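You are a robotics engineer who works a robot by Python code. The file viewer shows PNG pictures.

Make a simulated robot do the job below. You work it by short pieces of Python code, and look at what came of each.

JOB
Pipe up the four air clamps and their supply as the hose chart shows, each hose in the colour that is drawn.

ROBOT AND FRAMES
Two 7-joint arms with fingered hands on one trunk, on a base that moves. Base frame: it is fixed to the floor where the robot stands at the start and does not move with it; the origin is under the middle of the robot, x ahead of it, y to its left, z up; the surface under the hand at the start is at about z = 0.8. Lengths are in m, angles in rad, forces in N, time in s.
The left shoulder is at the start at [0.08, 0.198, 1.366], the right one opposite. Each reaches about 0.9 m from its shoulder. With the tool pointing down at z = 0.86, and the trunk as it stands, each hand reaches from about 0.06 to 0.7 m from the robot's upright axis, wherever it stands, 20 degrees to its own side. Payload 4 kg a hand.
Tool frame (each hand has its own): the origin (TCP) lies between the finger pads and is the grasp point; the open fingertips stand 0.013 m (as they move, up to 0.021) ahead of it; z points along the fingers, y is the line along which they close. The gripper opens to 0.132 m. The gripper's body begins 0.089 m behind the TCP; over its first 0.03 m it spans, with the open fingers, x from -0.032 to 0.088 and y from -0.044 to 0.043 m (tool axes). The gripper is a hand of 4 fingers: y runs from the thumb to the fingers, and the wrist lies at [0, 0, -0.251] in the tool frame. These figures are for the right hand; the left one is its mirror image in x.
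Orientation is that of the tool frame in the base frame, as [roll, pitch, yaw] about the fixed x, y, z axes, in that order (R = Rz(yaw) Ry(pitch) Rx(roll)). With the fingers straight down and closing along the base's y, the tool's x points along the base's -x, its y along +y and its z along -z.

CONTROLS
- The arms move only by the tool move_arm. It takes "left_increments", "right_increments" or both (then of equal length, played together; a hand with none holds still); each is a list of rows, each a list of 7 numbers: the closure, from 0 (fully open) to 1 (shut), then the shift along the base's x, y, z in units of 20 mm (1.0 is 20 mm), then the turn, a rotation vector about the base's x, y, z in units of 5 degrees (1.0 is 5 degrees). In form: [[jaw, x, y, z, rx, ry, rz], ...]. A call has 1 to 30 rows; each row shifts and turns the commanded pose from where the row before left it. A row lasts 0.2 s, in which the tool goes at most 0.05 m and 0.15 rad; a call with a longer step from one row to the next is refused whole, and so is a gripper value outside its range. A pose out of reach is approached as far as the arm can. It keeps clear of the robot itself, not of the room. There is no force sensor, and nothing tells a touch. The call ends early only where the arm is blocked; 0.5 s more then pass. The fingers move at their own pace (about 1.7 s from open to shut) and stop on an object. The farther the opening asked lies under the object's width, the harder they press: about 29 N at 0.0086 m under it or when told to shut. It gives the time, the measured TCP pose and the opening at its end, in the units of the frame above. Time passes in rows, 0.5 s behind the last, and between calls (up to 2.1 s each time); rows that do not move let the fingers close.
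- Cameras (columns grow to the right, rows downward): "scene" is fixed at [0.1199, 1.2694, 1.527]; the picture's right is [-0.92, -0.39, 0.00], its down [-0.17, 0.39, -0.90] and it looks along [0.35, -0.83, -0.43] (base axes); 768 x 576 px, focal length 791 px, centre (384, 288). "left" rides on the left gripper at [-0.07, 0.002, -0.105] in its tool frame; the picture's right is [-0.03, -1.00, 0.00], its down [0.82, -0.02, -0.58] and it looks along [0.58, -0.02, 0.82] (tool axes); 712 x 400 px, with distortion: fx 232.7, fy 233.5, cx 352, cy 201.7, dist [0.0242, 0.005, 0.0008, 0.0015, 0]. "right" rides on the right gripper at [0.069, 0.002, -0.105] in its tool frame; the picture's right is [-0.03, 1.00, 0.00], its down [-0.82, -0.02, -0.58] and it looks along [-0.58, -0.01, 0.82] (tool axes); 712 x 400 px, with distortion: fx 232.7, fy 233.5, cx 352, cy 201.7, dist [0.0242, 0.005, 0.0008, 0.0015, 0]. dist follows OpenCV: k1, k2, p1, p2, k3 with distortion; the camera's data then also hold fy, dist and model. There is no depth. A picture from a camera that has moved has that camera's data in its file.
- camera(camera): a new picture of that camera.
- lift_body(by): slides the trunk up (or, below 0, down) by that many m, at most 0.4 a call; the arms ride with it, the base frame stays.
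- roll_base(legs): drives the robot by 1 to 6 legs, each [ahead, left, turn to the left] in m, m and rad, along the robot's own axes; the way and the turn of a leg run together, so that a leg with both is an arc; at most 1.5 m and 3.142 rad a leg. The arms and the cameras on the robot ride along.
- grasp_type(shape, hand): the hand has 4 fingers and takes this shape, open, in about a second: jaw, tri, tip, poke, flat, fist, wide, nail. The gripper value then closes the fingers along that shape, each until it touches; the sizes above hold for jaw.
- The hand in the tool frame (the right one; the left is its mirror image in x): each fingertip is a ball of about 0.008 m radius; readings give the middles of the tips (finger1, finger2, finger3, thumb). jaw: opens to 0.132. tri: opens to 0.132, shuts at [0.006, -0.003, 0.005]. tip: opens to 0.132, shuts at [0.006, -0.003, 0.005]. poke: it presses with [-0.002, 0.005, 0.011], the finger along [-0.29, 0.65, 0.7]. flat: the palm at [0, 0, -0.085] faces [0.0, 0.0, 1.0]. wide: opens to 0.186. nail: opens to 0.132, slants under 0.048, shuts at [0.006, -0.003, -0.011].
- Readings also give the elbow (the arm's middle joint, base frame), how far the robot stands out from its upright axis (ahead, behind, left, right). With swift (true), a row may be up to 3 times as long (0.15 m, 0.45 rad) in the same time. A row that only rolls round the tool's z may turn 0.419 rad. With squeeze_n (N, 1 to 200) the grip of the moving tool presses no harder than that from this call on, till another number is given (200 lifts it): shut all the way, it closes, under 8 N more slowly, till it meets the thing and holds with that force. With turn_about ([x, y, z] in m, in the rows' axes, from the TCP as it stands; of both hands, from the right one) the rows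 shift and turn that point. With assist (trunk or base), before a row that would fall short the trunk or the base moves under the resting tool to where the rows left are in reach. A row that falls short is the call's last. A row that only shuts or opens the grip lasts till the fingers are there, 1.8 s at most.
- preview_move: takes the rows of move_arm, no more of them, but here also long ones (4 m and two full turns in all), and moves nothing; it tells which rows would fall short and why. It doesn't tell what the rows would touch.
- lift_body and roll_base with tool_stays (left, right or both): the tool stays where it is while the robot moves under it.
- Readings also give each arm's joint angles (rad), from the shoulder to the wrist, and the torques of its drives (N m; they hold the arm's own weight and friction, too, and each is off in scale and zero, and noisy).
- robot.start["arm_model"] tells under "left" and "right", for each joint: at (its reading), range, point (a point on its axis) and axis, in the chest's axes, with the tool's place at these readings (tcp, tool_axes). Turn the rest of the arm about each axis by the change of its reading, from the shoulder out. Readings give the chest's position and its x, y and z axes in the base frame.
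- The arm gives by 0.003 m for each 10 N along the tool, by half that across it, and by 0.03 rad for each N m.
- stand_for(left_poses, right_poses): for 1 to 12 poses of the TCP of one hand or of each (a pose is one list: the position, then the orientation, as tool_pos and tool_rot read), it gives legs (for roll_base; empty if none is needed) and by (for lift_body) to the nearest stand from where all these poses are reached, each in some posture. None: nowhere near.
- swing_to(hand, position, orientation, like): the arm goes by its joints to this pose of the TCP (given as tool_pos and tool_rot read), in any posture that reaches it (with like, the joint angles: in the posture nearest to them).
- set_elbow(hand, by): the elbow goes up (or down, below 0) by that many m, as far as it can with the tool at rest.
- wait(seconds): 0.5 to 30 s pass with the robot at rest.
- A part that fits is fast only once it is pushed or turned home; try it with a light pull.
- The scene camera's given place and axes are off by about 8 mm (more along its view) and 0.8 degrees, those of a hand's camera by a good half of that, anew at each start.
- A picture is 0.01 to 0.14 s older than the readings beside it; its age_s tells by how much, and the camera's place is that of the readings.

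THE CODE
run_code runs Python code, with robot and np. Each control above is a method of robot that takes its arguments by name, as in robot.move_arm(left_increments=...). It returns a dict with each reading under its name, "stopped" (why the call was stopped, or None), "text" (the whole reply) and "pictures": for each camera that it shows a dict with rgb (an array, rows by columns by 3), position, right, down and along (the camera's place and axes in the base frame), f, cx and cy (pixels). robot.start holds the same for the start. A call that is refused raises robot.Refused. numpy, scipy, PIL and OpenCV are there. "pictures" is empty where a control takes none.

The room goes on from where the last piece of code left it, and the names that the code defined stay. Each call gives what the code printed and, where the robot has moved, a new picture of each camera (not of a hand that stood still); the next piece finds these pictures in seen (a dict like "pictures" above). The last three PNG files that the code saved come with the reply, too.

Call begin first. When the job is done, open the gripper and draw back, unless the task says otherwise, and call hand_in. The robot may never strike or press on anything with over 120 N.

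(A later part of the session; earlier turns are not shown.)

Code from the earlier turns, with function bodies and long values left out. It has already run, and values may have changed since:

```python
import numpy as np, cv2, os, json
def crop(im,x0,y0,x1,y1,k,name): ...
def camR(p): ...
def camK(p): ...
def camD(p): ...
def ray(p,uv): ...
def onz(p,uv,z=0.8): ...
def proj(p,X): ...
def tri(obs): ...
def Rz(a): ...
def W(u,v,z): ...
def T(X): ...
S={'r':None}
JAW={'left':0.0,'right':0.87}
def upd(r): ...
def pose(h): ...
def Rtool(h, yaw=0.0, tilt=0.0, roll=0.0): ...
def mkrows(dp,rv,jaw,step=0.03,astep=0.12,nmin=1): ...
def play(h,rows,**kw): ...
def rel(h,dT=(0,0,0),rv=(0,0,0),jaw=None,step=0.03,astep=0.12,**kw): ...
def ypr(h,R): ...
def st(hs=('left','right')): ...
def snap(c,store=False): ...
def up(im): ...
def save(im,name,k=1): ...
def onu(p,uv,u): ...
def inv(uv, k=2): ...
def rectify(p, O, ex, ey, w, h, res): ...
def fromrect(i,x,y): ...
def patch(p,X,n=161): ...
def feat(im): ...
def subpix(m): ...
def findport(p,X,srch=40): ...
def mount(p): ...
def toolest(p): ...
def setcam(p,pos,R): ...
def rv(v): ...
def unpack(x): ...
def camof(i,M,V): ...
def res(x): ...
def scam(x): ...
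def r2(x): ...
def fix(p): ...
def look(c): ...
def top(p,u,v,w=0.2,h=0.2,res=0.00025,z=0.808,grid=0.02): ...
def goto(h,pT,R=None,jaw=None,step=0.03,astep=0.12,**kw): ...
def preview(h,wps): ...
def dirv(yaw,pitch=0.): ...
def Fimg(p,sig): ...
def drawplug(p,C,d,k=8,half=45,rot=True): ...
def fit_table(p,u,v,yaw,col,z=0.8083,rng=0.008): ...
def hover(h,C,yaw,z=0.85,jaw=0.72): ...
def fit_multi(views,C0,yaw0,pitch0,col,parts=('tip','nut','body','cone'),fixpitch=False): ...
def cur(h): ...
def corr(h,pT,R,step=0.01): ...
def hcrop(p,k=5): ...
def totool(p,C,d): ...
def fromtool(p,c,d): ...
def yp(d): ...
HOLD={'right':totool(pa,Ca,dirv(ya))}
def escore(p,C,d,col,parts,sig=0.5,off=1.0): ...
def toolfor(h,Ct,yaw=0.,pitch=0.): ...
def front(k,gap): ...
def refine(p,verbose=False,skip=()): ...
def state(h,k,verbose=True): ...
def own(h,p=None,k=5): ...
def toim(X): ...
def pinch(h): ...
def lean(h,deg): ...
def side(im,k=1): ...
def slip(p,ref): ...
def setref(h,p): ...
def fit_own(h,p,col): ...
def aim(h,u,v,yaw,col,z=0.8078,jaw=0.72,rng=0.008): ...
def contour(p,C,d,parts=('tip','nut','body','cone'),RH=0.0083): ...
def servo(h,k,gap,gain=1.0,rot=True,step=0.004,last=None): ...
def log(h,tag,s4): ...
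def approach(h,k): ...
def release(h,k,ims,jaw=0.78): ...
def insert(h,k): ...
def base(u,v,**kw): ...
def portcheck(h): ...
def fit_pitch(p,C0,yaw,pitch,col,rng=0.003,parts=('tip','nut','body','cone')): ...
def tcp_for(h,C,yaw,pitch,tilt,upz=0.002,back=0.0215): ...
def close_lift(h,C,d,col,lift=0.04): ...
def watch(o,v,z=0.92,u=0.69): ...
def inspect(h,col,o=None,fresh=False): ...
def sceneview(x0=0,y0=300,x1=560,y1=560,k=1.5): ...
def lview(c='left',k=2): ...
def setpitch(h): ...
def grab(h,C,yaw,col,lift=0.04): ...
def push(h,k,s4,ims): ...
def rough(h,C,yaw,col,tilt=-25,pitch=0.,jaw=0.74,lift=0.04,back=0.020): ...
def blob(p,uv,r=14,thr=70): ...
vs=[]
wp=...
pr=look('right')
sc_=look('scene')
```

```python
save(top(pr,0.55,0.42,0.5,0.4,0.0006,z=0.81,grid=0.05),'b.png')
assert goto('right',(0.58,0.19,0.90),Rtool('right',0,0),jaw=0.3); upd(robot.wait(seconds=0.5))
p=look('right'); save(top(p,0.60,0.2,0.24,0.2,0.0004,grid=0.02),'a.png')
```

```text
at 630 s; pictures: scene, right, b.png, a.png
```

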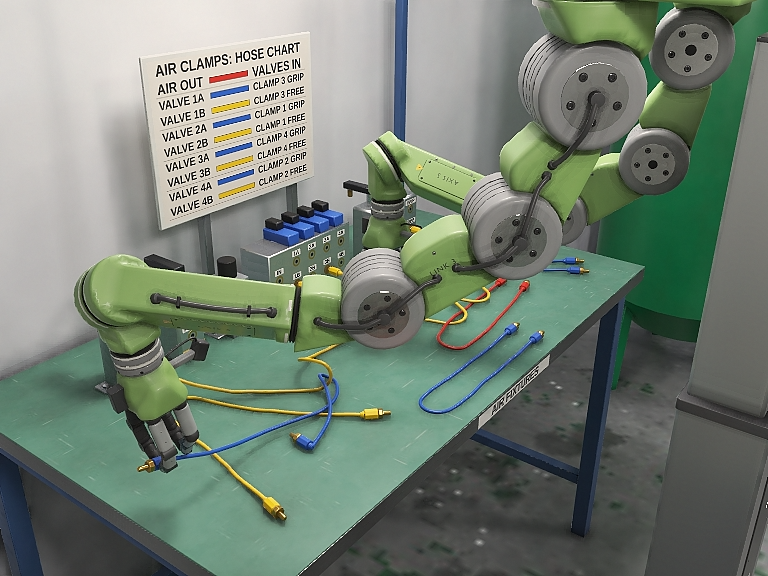

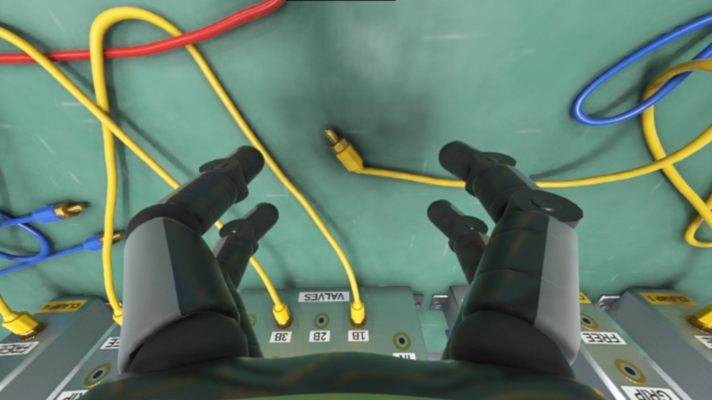

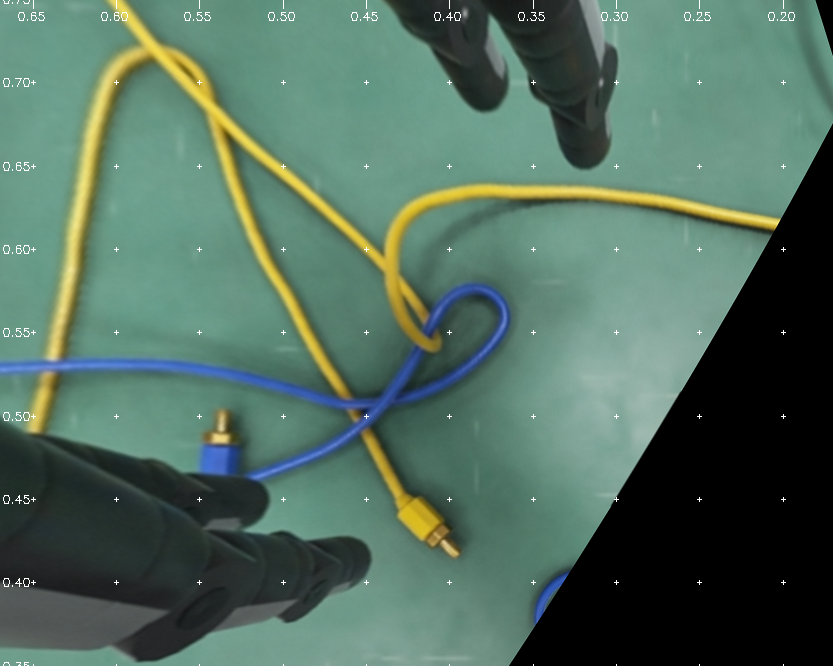

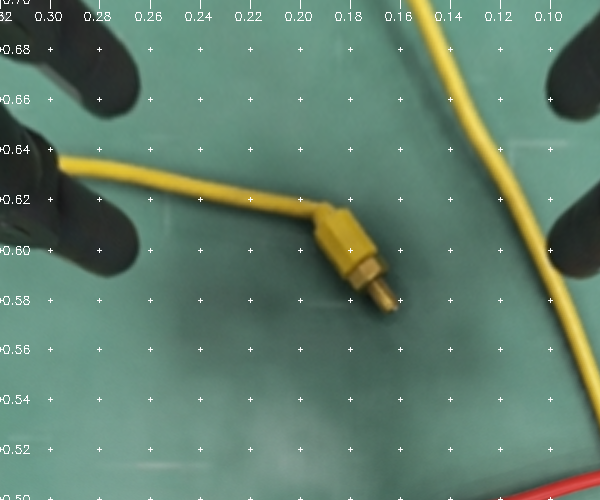

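```python
def tcp_for(h,C,yaw,pitch,tilt,upz=0.002,back=0.0215,rev=0):
    R=Rtool(h,yaw+rev,tilt); P_=C-back*dirv(yaw,pitch)+np.array([0,0,upz]); return T(W(*P_)-R@pinch(h)),R
def rough(h,C,yaw,col,tilt=-25,pitch=0.,jaw=0.74,lift=0.04,back=0.020,rev=0):
    G,R=tcp_for(h,C,yaw,pitch,tilt,0.0015,back,rev)
    assert goto(h,G+[0,0,0.04],R,jaw=jaw); upd(robot.wait(seconds=0.5))
    p=look(h); C,yaw,s_=fit_pitch(p,C,yaw,pitch,col,0.0045); print('fit',C,round(yaw,1),round(s_,2)); i1=drawplug(p,C,dirv(yaw,pitch),4,60)
    if s_<0.22: save(i1,'b.png'); raise RuntimeError('poor fit')
    G,R=tcp_for(h,C,yaw,pitch,tilt,0.001,back,rev)
    corr(h,G+[0,0,0.01],R); q,Rc,p=corr(h,G,R,0.004)
    if q[2]>G[2]+0.0012: rel(h,(0,0,-0.002)); q,Rc,p=cur(h)
    print('at',q,'want',G)
    if q[2]>G[2]+0.003 or np.hypot(*(q-G)[:2])>0.004: save(own(h,p,4),'b.png'); raise RuntimeError('not down')
    HOLD[h]=totool(p,C,dirv(yaw,pitch))
    rel(h,jaw=0.86); rel(h,jaw=1.0); upd(robot.wait(seconds=0.5)); rel(h,(0,0,lift),step=0.008); p=look(h); setref(h,p); print(S['r'][h+'_fingertips'])
    return np.hstack([i1,own(h,p,4)[20:500]])
C,yw,s_=fit_table(p,0.588,0.171,-148,'y',rng=0.004); print(C,yw,s_)
rough('right',C,yw,'y',tilt=-15,rev=180)
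vs=[]
for pT,R in [((0.55,0.20,0.96),Rtool('right',45,-5)),((0.46,0.21,0.95),Rtool('right',60,-10)),((0.44,0.17,0.88),Rtool('right',65,-15))]:
    assert goto('right',pT,R,step=0.008,astep=0.06); vs.append(sceneview(250,320,430,470,2.6))
save(np.hstack(vs),'a.png')
```

```text
[0.5869 0.1706 0.8083] -144.04832119893848 0.4166311961431785
fit [0.586  0.1716 0.8083] -143.5 0.47
at [0.59   0.1755 0.8195] want [0.5892 0.1739 0.8188]
[[0.0185, 0.0055, 0.0043], [-0.0179, 0.0121, 0.0044], [-0.018, -0.0129, 0.0038], [0.0176, -0.0027, 0.0036]]
at 647 s; pictures: scene, right, a.png
```

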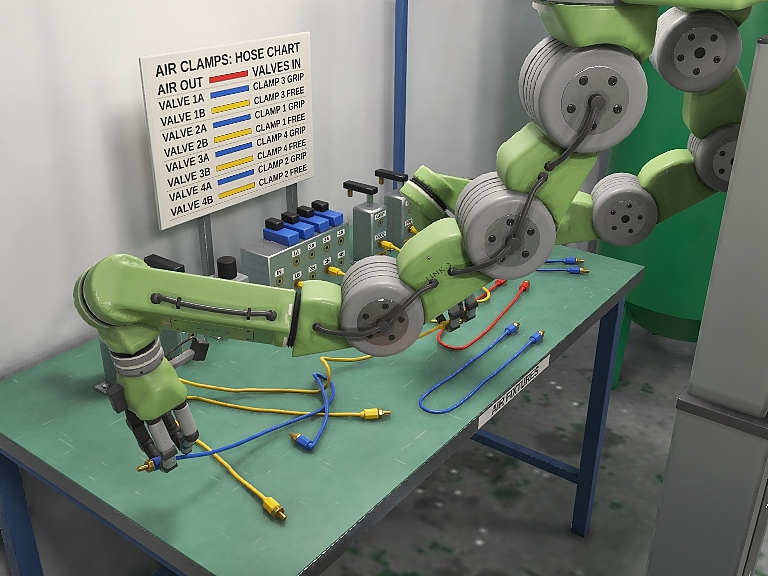

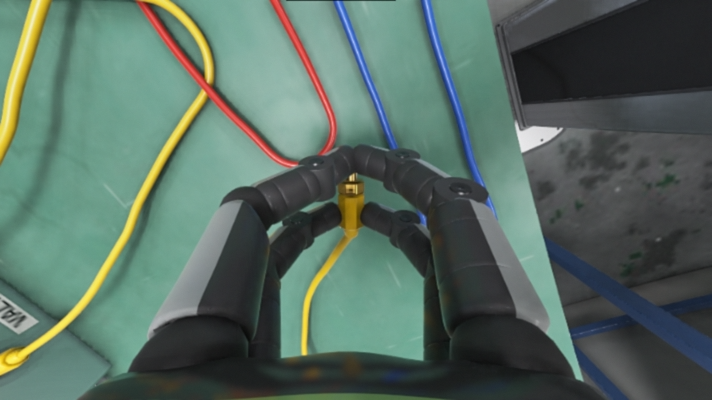

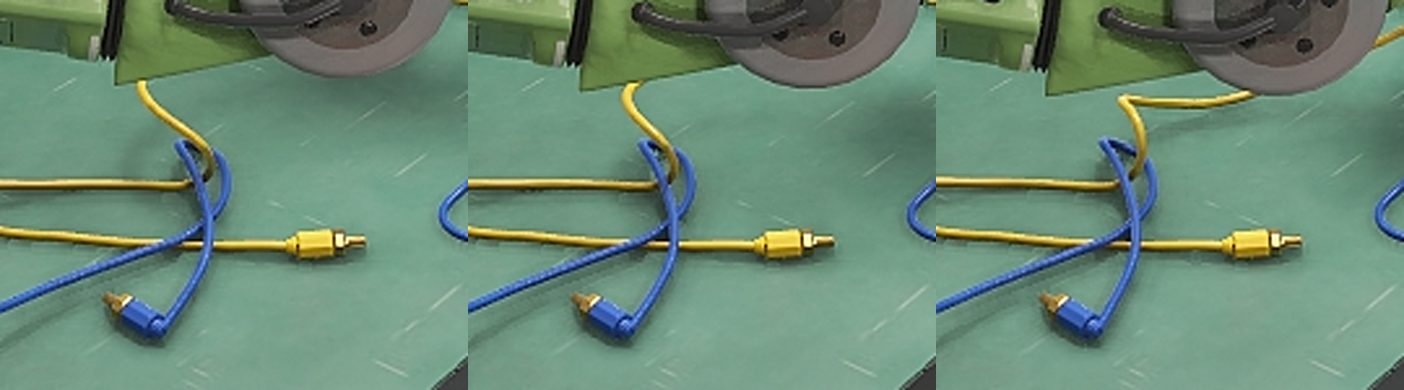

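```python
assert goto('right',(0.43,0.12,0.87),Rtool('right',65,-15),step=0.006)
assert goto('left',(0.52,0.72,0.85),Rtool('left',85,-25),step=0.008,astep=0.06)
assert goto('left',(0.52,0.72,0.824),Rtool('left',85,-25),step=0.005)
rel('left',jaw=0.7); upd(robot.wait(seconds=0.5)); rel('left',(0,0,0.06),step=0.012)
assert goto('left',(0.47,0.52,0.92),Rtool('left',0,0),jaw=0.0); upd(robot.wait(seconds=0.5))
p=look('left'); save(top(p,0.54,0.48,0.36,0.28,0.0004,z=0.81,grid=0.02),'a.png')
```

```text
at 660 s; pictures: scene, right, left, a.png
```

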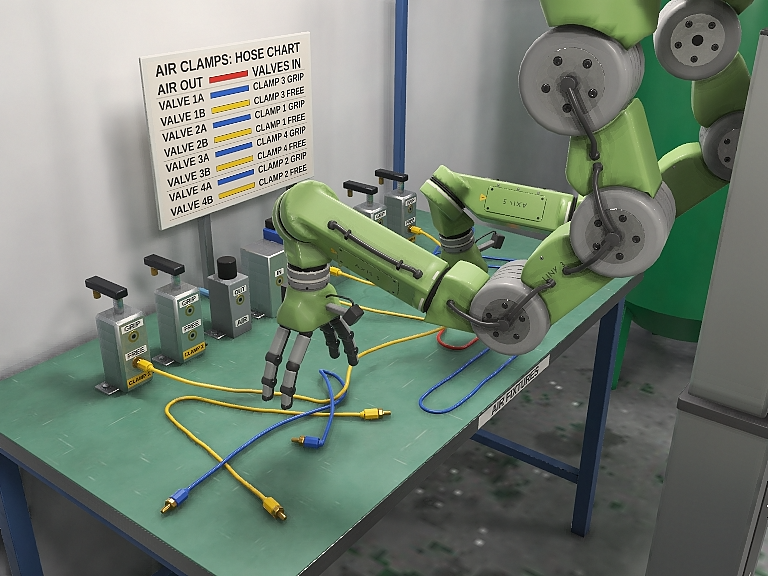

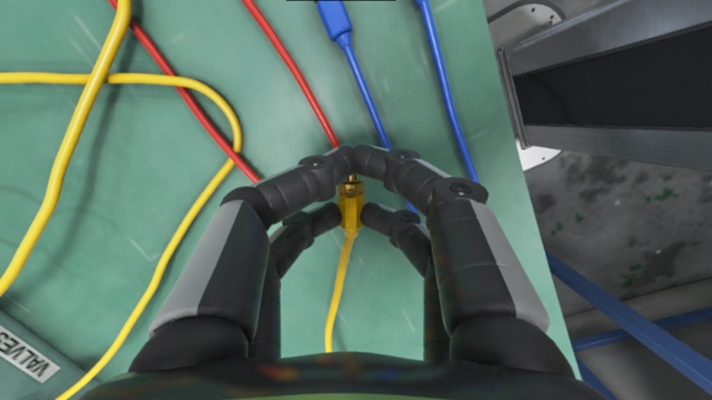

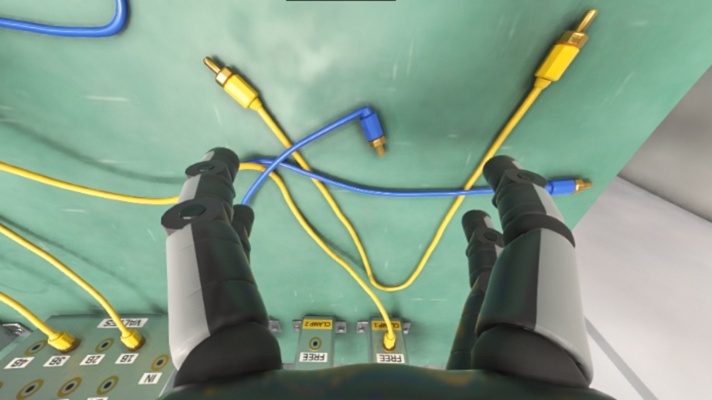

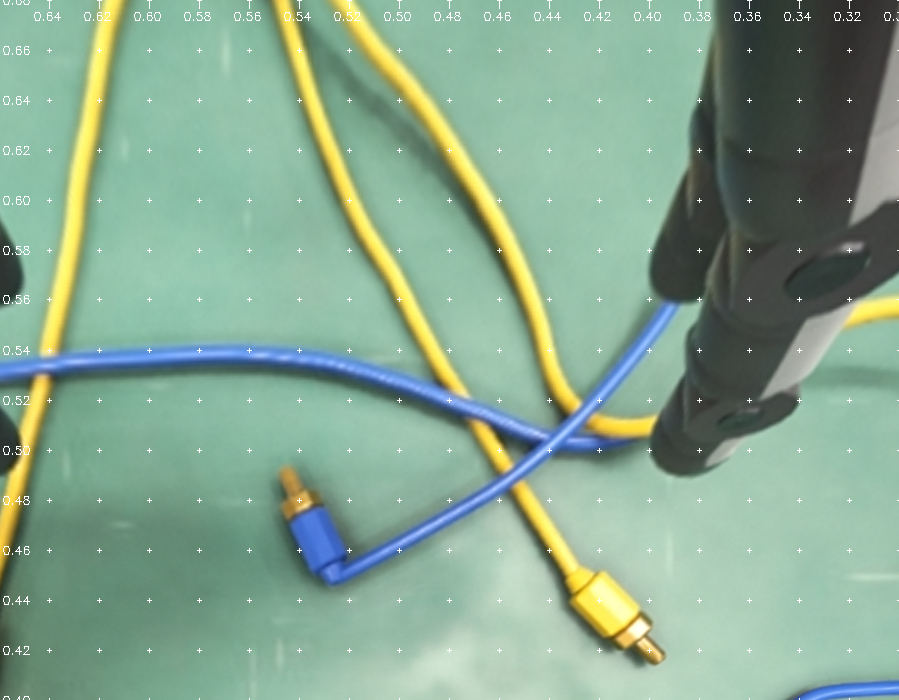

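```python
C,yw,s_,im1=aim('left',0.482,0.540,22,'b',jaw=0.76)
assert s_>0.3
im2=grab('left',C,yw,'b')
vs=[]
for pT,R in [((0.54,0.53,0.93),Rtool('left',20,0)),((0.62,0.46,0.96),Rtool('left',0,0)),((0.68,0.36,0.96),Rtool('left',-20,0))]:
    assert goto('left',pT,R,step=0.008,astep=0.06); vs.append(sceneview(200,300,420,480,2.1))
save(np.hstack(vs),'a.png'); save(np.hstack([im1,im2[20:500]]),'b.png')
```

```text
fit [0.4816 0.5416 0.8078] 25.2 0.42
fit [0.4792 0.5405 0.8078] 25.7 0.4
grasp at [0.443  0.5212 0.8147] want [0.4427 0.523 ]
hold (array([ 0.0405, -0.0023,  0.0048]), array([ 0.9997, -0.0107, -0.022 ])) 0.41 [[-0.0184, 0.0052, 0.0041], [0.018, 0.0113, 0.0041], [0.0182, -0.0128, 0.0046], [-0.0189, -0.0039, 0.003]]
at 680 s; pictures: scene, left, a.png, b.png
```

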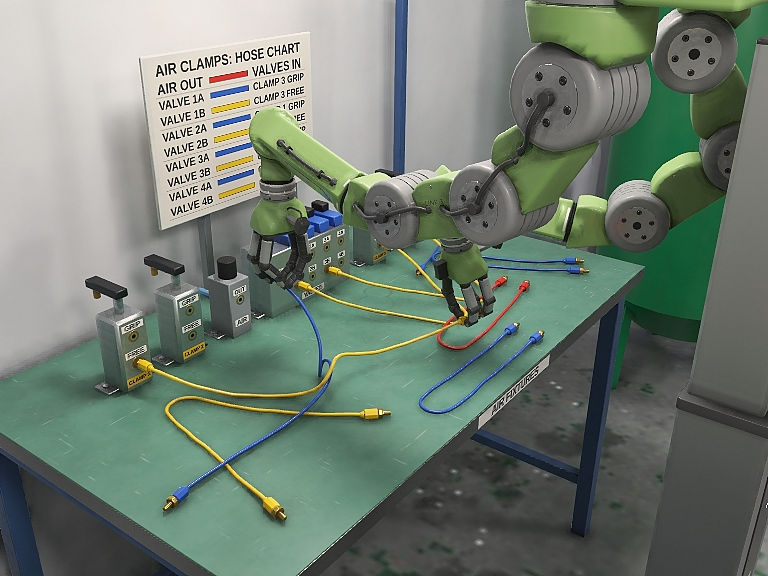

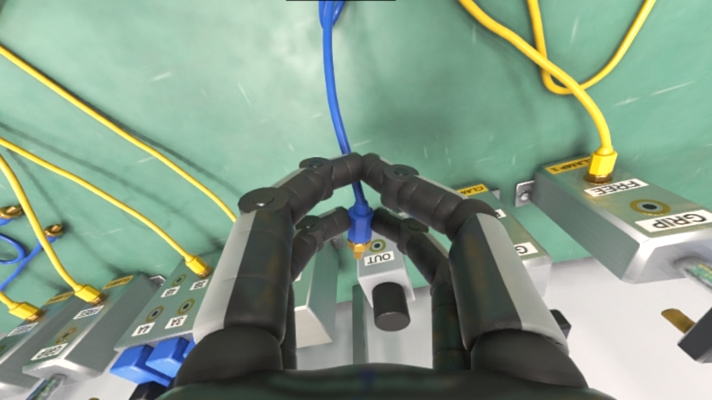

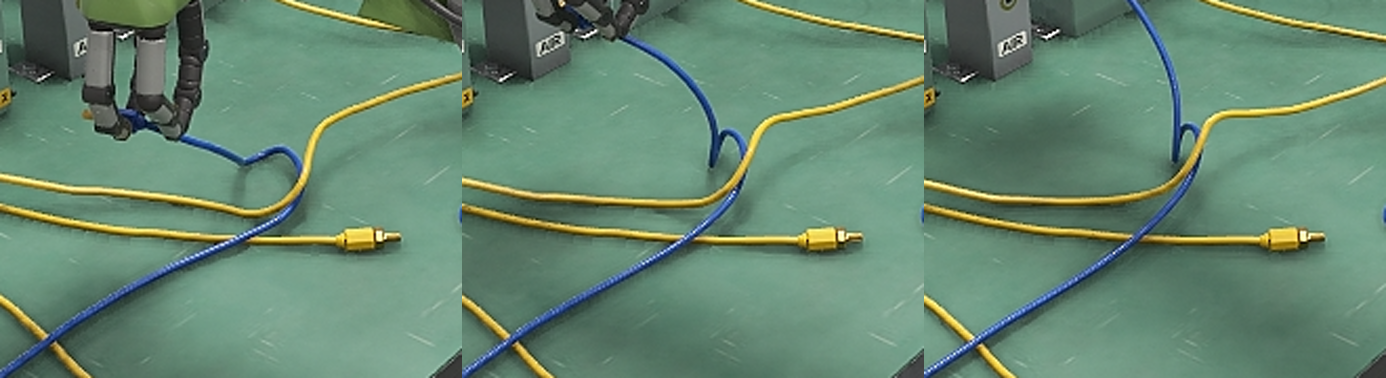

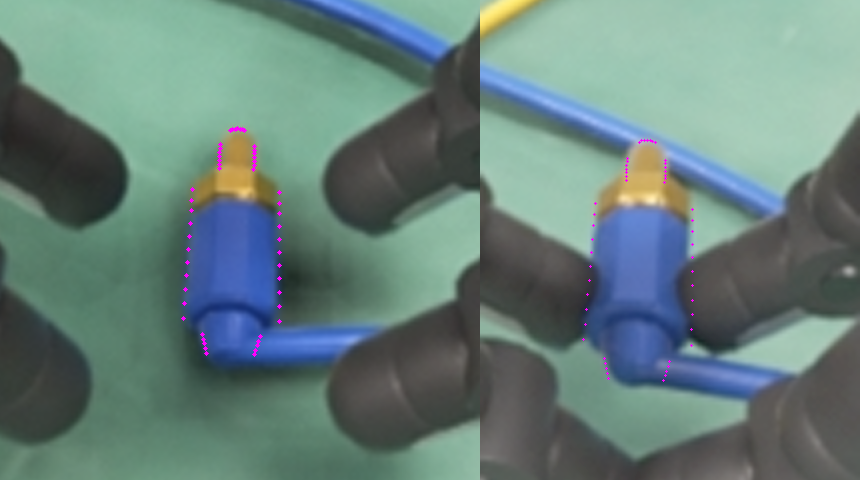

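```python
assert goto('right',(0.45,0.12,0.95),Rtool('right',65,-5),step=0.008)
wp=[((0.68,0.35,1.08),Rtool('left',5,30)),((0.67,0.35,1.2),Rtool('left',15,60)),((0.66,0.35,1.32),Rtool('left',15,80))]
preview('left',wp+[((0.64,0.38,1.55),Rtool('left',15,88))]); vs=[]
for pT,R in wp:
    assert goto('left',pT,R,step=0.01,astep=0.06); vs.append(sceneview(140,220,420,520,1.6))
save(np.hstack(vs),'a.png')
```

```text
7 every row is in reach
left fingertips at the last pose, as now bent (base frame): [[0.719, 0.201, 1.532], [0.72, 0.195, 1.568], [0.72, 0.219, 1.568], [0.718, 0.21, 1.531]]
at 693 s; pictures: scene, right, left, a.png
```

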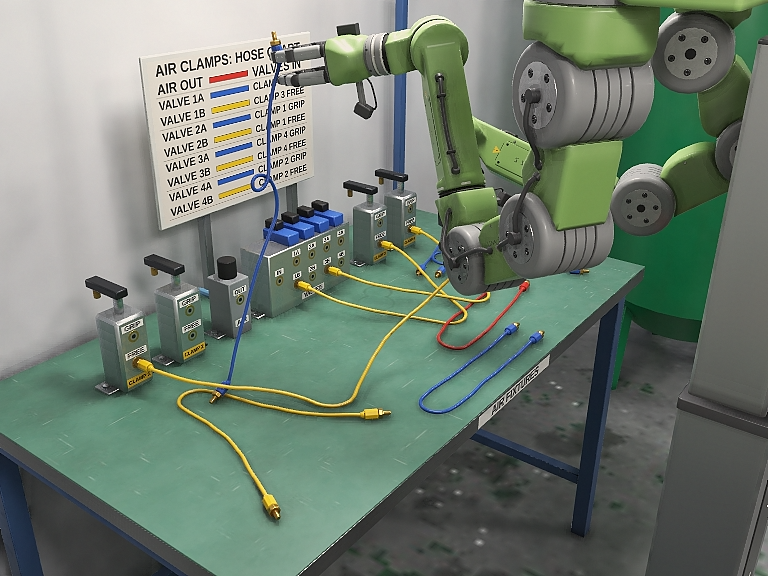

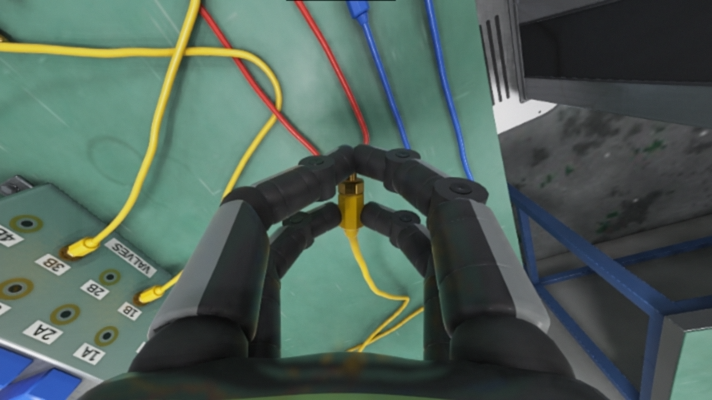

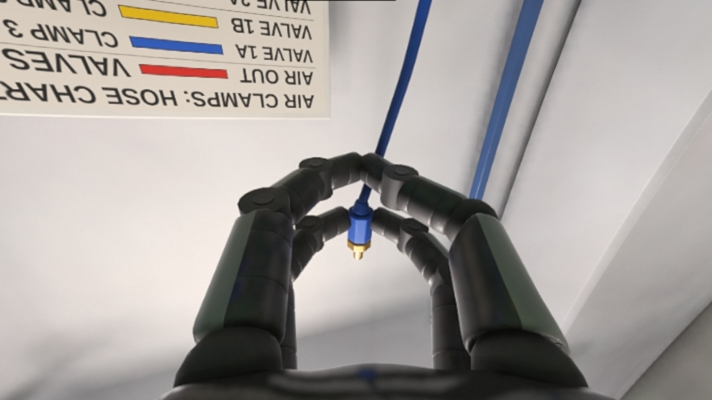

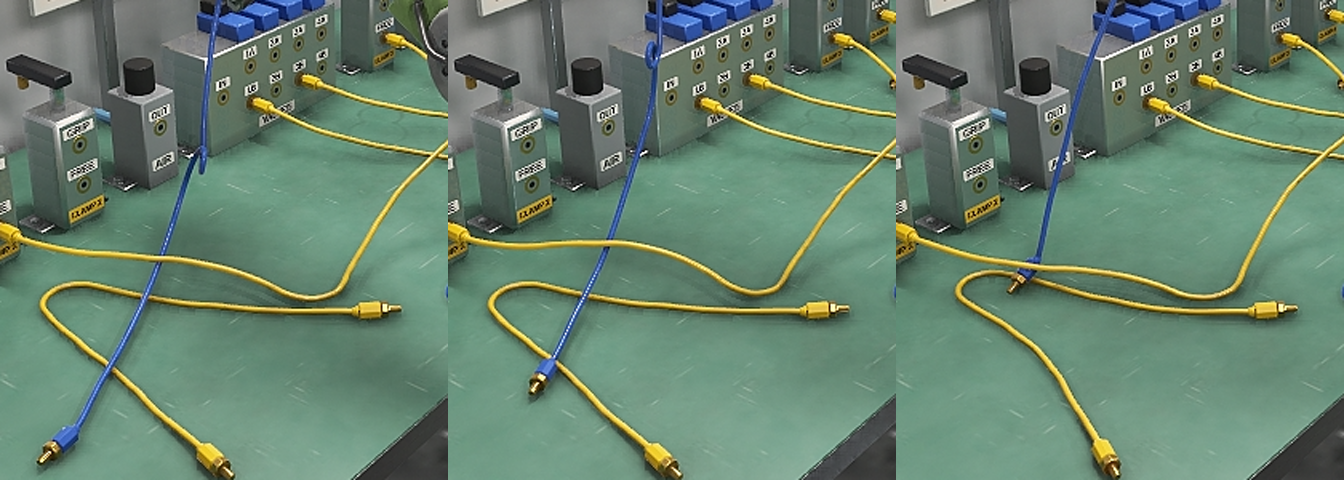

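```python
vs=[]
for pT,R in [((0.67,0.35,1.38),Rtool('left',15,85)),((0.68,0.36,1.45),Rtool('left',15,88)),((0.66,0.38,1.56),Rtool('left',15,88))]:
    assert goto('left',pT,R,step=0.008,astep=0.06); vs.append(sceneview(140,220,420,520,1.6))
save(np.hstack(vs),'a.png')
```

```text
at 702 s; pictures: scene, left, a.png
```

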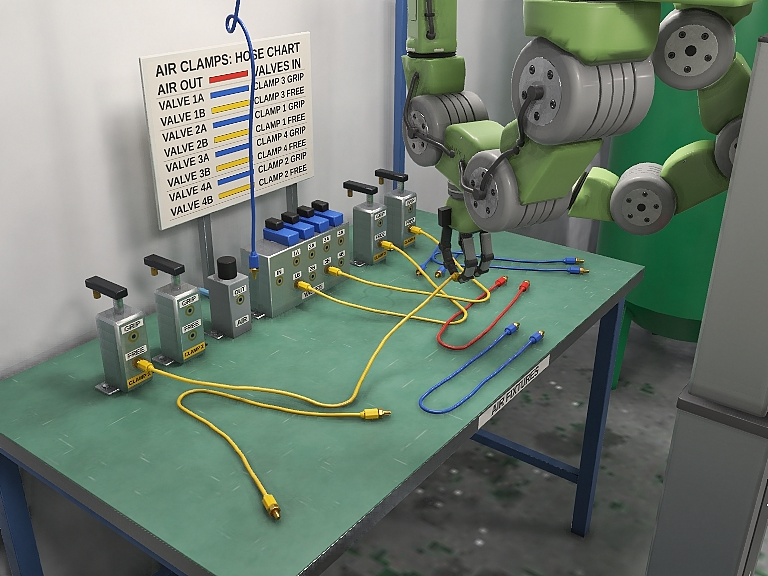

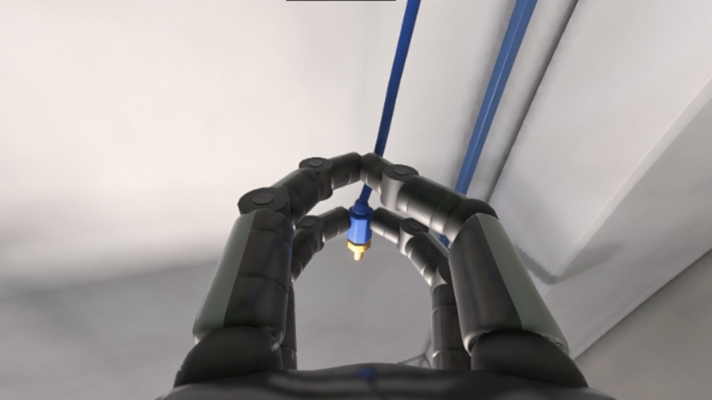

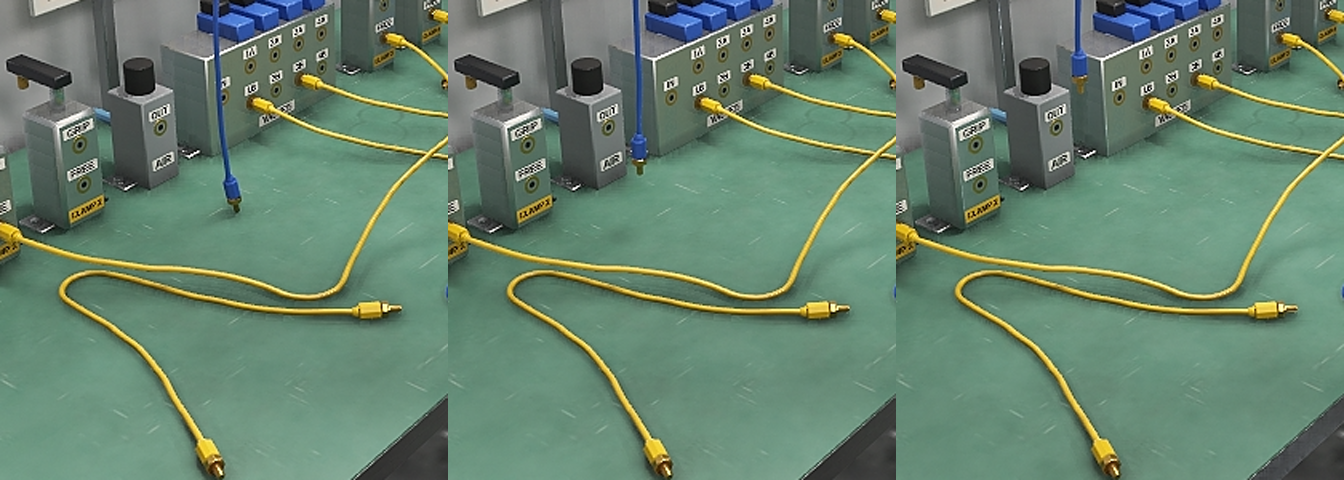

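```python
assert goto('left',(0.62,0.36,1.58),Rtool('left',15,88),step=0.008)
assert goto('right',(0.54,0.19,0.89),Rtool('right',95,-15),step=0.01,astep=0.08)
assert goto('right',(0.59,0.205,0.85),Rtool('right',108,-15),step=0.008,astep=0.08)
assert goto('right',(0.59,0.20,0.8205),Rtool('right',108,-15),step=0.005)
rel('right',jaw=0.7); upd(robot.wait(seconds=0.5)); rel('right',(0,0,0.05),step=0.012)
p=look('right'); i1=top(p,0.59,0.21,0.2,0.2,0.0004,grid=0.02)
assert goto('right',(0.55,0.12,0.97),Rtool('right',45,15),jaw=0.0)
assert goto('right',(0.55,0.24,1.33),Rtool('right',45,50),step=0.025); upd(robot.wait(seconds=1.0))
pr=look('right'); save(np.hstack([i1,up(side(pr['rgb'][100:350,230:480],2))]),'a.png'); st()
```

```text
left T [0.6186 0.3613 1.5784] yaw,tilt,roll [14.8 88.1 -0.1] w 0.0047 q [-0.571, 0.572, 1.052, 1.529, 1.682, 1.965, 0.922]
right T [0.5501 0.2401 1.3283] yaw,tilt,roll [44.8 49.7 -0. ] w 0.1318 q [-0.162, -0.099, 1.459, 1.47, 2.513, 2.677, 0.244]
base [0.051  0.2517] 0.8 chest z 1.3789 t 724.8
at 725 s; pictures: scene, right, left, a.png
```

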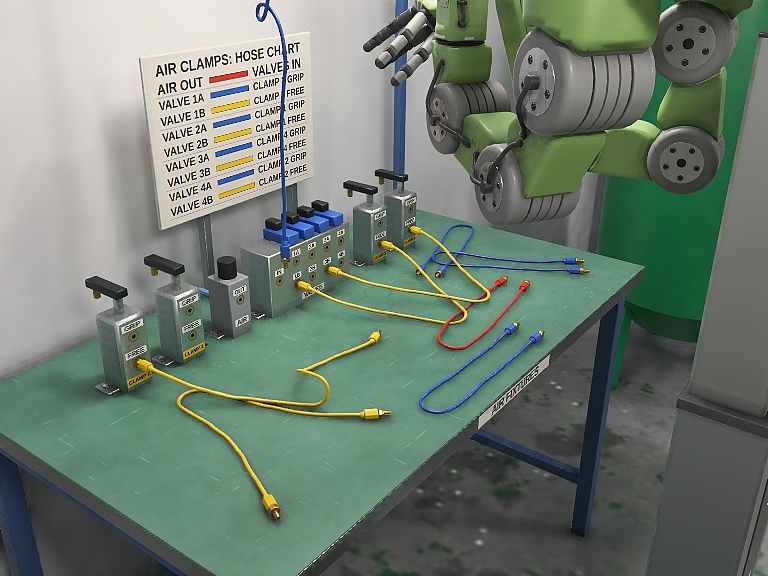

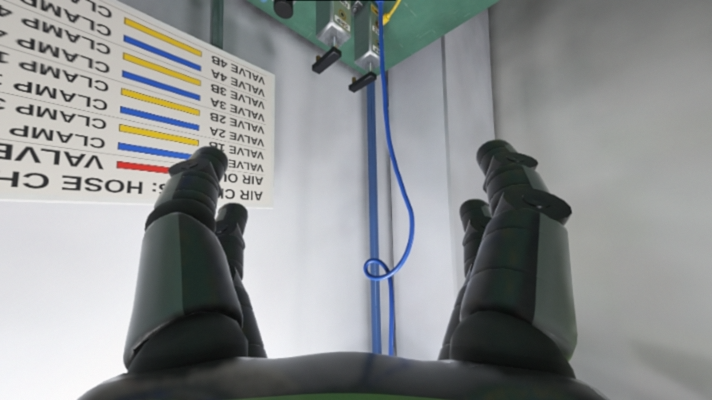

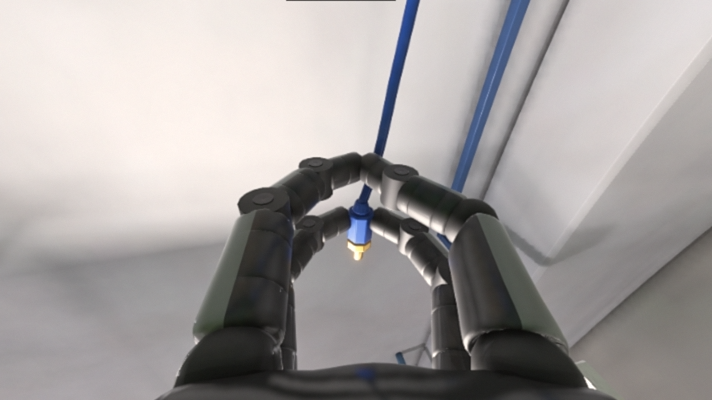

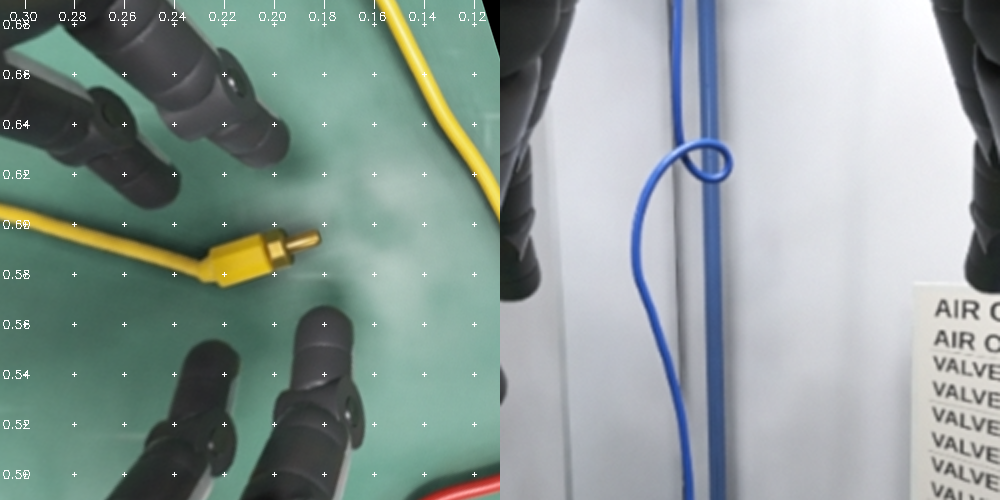

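```python
assert goto('left',(0.62,0.30,1.58),Rtool('left',25,88),step=0.006,astep=0.05)
R=Rtool('right',0,38)
assert goto('right',(0.50,0.22,1.08),Rtool('right',15,38),step=0.025); assert goto('right',(0.54,0.29,1.0),R,step=0.02); upd(robot.wait(seconds=4.0))
def blobc(p,uv,r,sgn,thr,k):
    x,y=int(uv[0]),int(uv[1]); F=sgn*Fimg(p,0.5)[y-r:y+r,x-r:x+r]>thr
    F=cv2.morphologyEx(F.astype('u1'),cv2.MORPH_OPEN,np.ones((k,k),'u1')); yy,xx=np.nonzero(F); return np.array([xx.mean()+x-r,yy.mean()+y-r])
pr=look('right'); sc_=look('scene'); X0=np.array([0.625,0.31,1.0])
print(proj(pr,W(*X0)),proj(sc_,W(*X0)))
```

```text
SHORT right 0.1556 0.345 ['right hand out of reach, approached as far as the arm can: row 5 (row 5: the arm would meet the other arm; short by 0.017 m and 0.035 rad)', "right joints allow a turn about the tool's z of: [0.349, -3.665]"]
Traceback (most recent call last):
  File "code86", line 4, in <module>
    assert goto('right',(0.50,0.22,1.08),Rtool('right',15,38),step=0.025); assert goto('right',(0.54,0.29,1.0),R,step=0.02); upd(robot.wait(seconds=4.0))
           ~~~~^^^^^^^^^^^^^^^^^^^^^^^^^^^^^^^^^^^^^^^^^^^^^^^^^^^^^^^^^^
AssertionError
at 730 s; pictures: scene, right, left
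```

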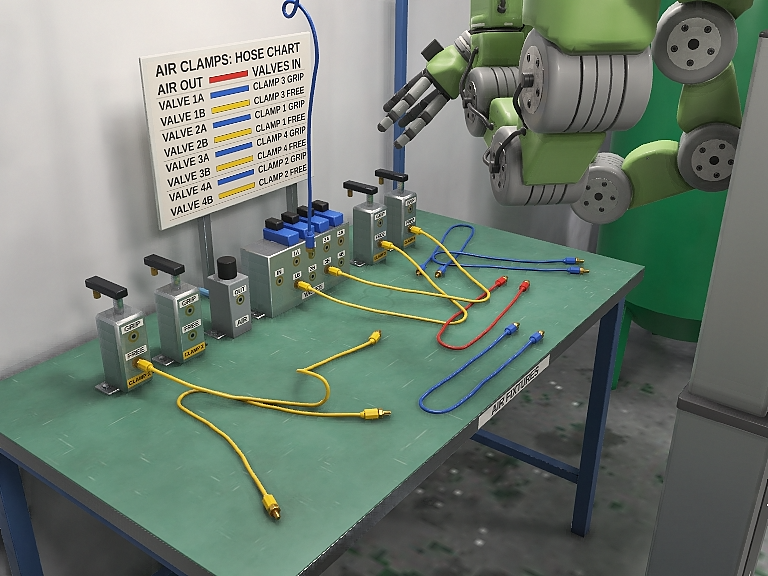

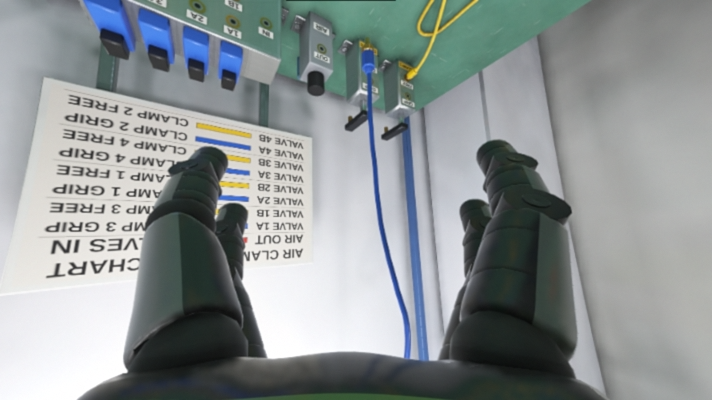

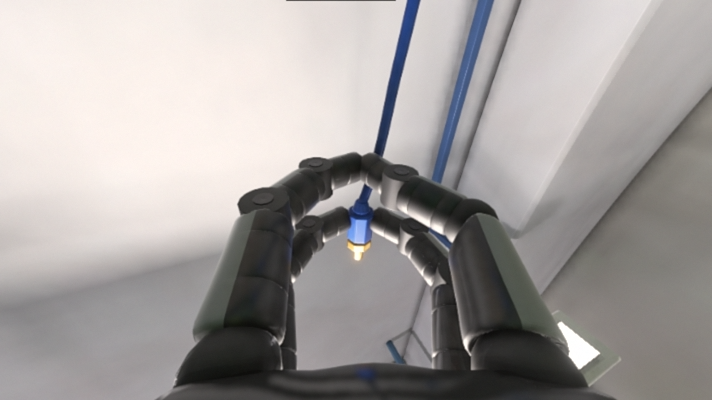

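```python
assert goto('left',(0.62,0.38,1.60),Rtool('left',5,88),step=0.006,astep=0.05)
R=Rtool('right',35,38)
assert goto('right',(0.54,0.25,1.08),R,step=0.025); assert goto('right',(0.55,0.32,1.02),R,step=0.02); upd(robot.wait(seconds=5.0))
def blobc(p,uv,r,sgn,thr,k):
    x,y=int(uv[0]),int(uv[1]); F=sgn*Fimg(p,0.5)[y-r:y+r,x-r:x+r]>thr
    F=cv2.morphologyEx(F.astype('u1'),cv2.MORPH_OPEN,np.ones((k,k),'u1')); yy,xx=np.nonzero(F); return np.array([xx.mean()+x-r,yy.mean()+y-r])
pr=look('right'); sc_=look('scene'); X0=np.array([0.625,0.39,1.02])
print(proj(pr,W(*X0)),proj(sc_,W(*X0)))
```

```text
[368.2013 229.0471] [291.3888 258.998 ]
at 744 s; pictures: scene, right, left
```

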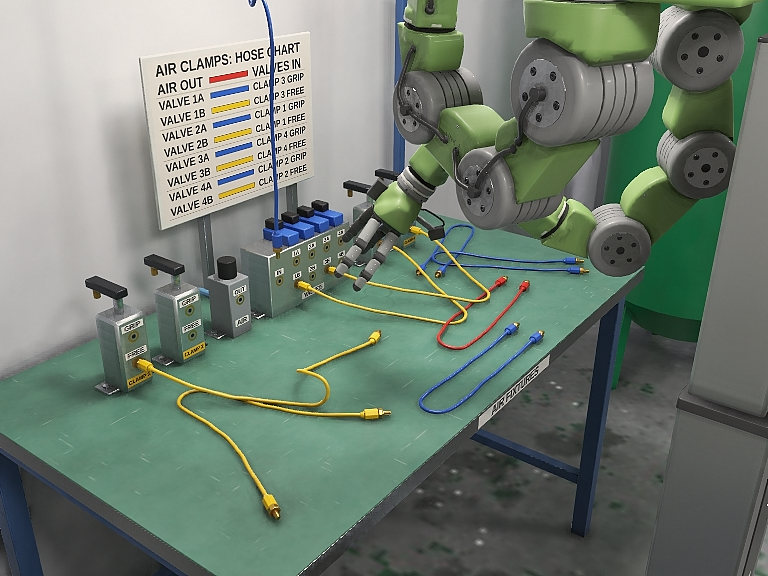

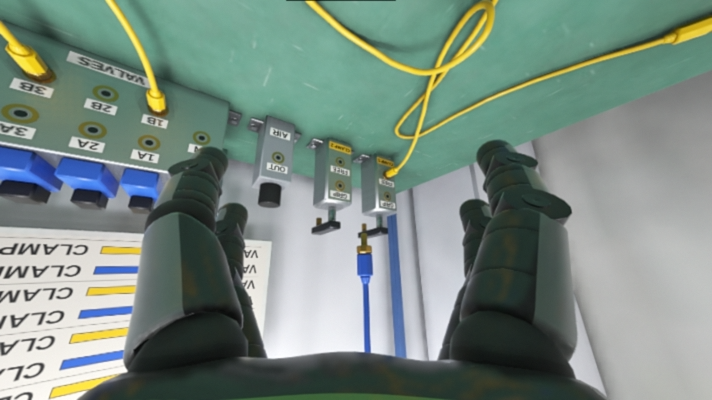

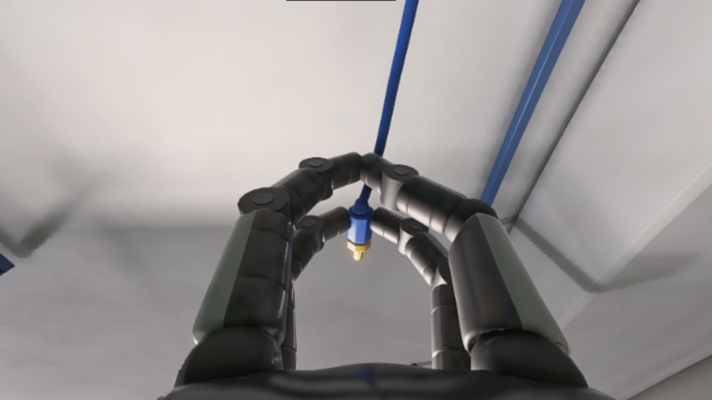

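```python
for i in range(4):
    upd(robot.wait(seconds=0.7)); pr=look('right'); a1=blobc(pr,(365,264),22,-1,55,8); print(a1)
sc_=look('scene'); X,e=tri([(pr,a1),(sc_,np.array([277.5,240.5]))]); X=T(X); print(X,e)
Cf,yf,pf,s_=fit_multi([pr,sc_],X-[0,0,0.02],0,-89,'b',parts=('tip','nut','body')); print(Cf,yf,pf,s_)
X=Cf-0.020*dirv(yf,pf); G=T(W(*X)-R@pinch('right'))
assert goto('right',G-T(R[:,2])*0.035+[-0.015,-0.015,-0.01],R,jaw=0.6,step=0.015); upd(robot.wait(seconds=1.0))
p2=look('right')
Cf,yf,pf,s_=fit_multi([pr,p2,sc_],Cf,yf,pf,'b',parts=('tip','nut','body')); print(Cf,yf,pf,s_)
X=Cf-0.020*dirv(yf,pf); G=T(W(*X)-R@pinch('right'))
corr('right',G-T(R[:,2])*0.012,R,0.008); q,Rc,p3=corr('right',G,R,0.004); print(q,G)
save(np.hstack([drawplug(p2,Cf,dirv(yf,pf),5,48),drawplug(p3,Cf,dirv(yf,pf),5,48),drawplug(look('scene'),Cf,dirv(yf,pf),6,40)]),'a.png')
```

```text
[370.8384 268.6329]
[366.2582 268.0275]
[367.6063 268.1466]
[368.3816 268.0167]
[0.6421 0.4026 1.0543] [array([ 0.5576, -1.6121]), array([-0.026 , -1.0298])]
[0.646  0.4039 1.0328] -86.55259862328327 -90.62812281759494 0.3341868086076222
[0.6457 0.4042 1.033 ] -128.06151994288157 -91.13786849860317 0.34735423014927114
[0.6307 0.3937 1.0466] [0.6313 0.394  1.0458]
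at 752 s; pictures: scene, right, a.png
```

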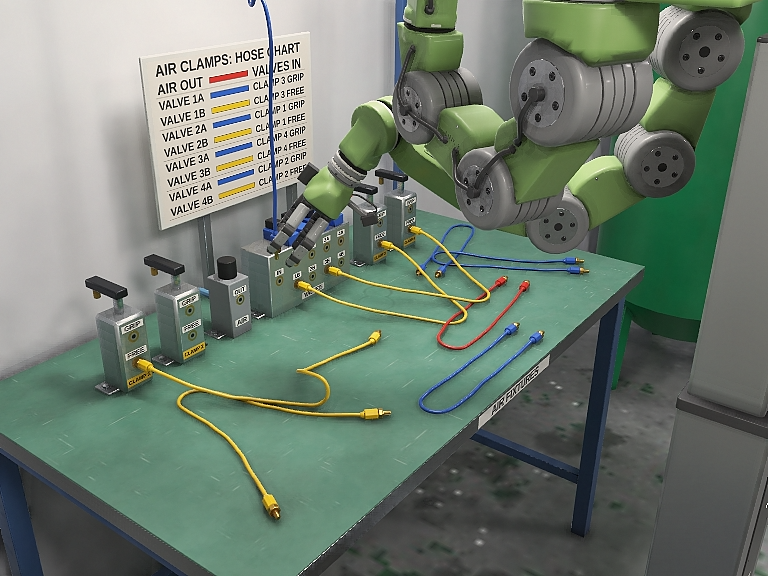

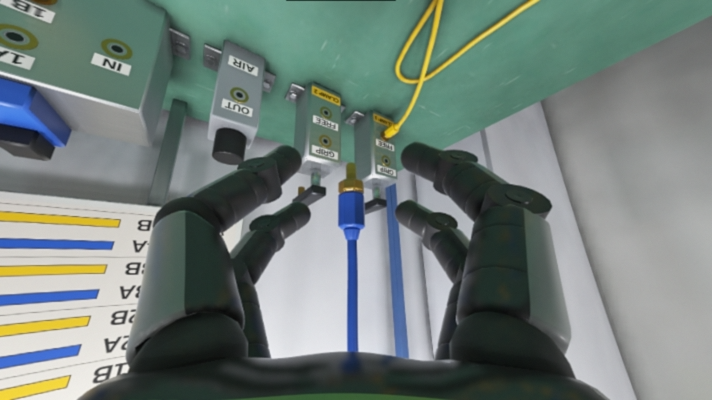

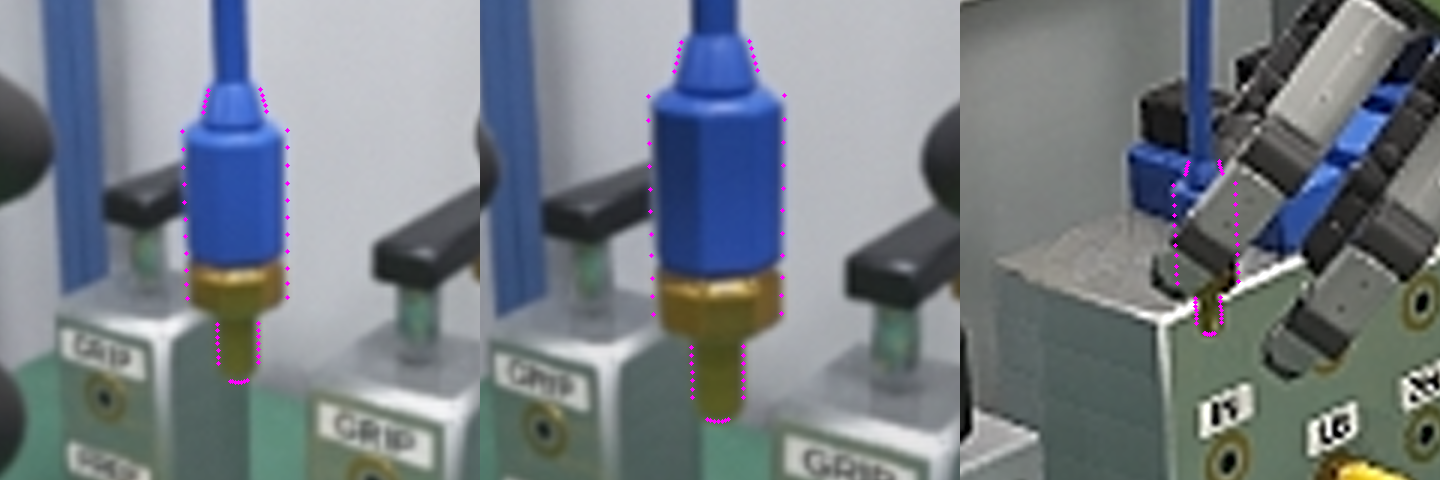

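```python
rel('right',jaw=0.86); rel('right',jaw=1.0); upd(robot.wait(seconds=0.5)); print(S['r']['right_fingertips'])
def both(dl,dr,step=0.01):
    n=int(np.ceil(max(np.linalg.norm(dl),np.linalg.norm(dr))/step))
    upd(robot.move_arm(left_increments=mkrows(W(*dl),np.zeros(3),JAW['left'],9,9,n),right_increments=mkrows(W(*dr),np.zeros(3),JAW['right'],9,9,n)))
both((0,0,-0.11),(0,0,-0.10))
def pig(): return sceneview(220,0,330,140,3)
vs=[pig()]
def spin(h,deg,step=0.06):
    p,R=pose(h); c=R@pinch(h); r_=np.array([0,0,np.radians(deg)]); return play(h,mkrows(c-rv(r_)@c,r_,JAW[h],0.01,step))
spin('right',32); vs.append(pig()); spin('left',-45); vs.append(pig()); st()
save(np.hstack(vs),'a.png'); print(S['r']['left_joint torques'],S['r']['right_joint torques'])
```

```text
[[0.0174, 0.0048, 0.0026], [-0.0178, 0.0107, 0.005], [-0.0187, -0.0129, 0.0041], [0.0182, -0.0044, 0.0041]]
left T [0.6207 0.3833 1.4923] yaw,tilt,roll [-23.4  88.2  -0.3] w 0.0047 q [0.108, 0.846, 0.3, 2.22, 2.876, 2.253, 0.88]
right T [0.6327 0.3914 0.9486] yaw,tilt,roll [46.8 37.8 -0.5] w 0.0034 q [-0.508, 0.133, 0.527, 1.297, 2.859, 1.573, 0.819]
base [0.051  0.2517] 0.8 chest z 1.3432 t 763.5
[0.25, 13.2, 6.08, 0.48, -0.09, -1.57, 0.04] [-0.77, 12.0, 11.89, 7.24, 0.13, -0.46, 0.0]
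at 764 s; pictures: scene, right, left, a.png
```

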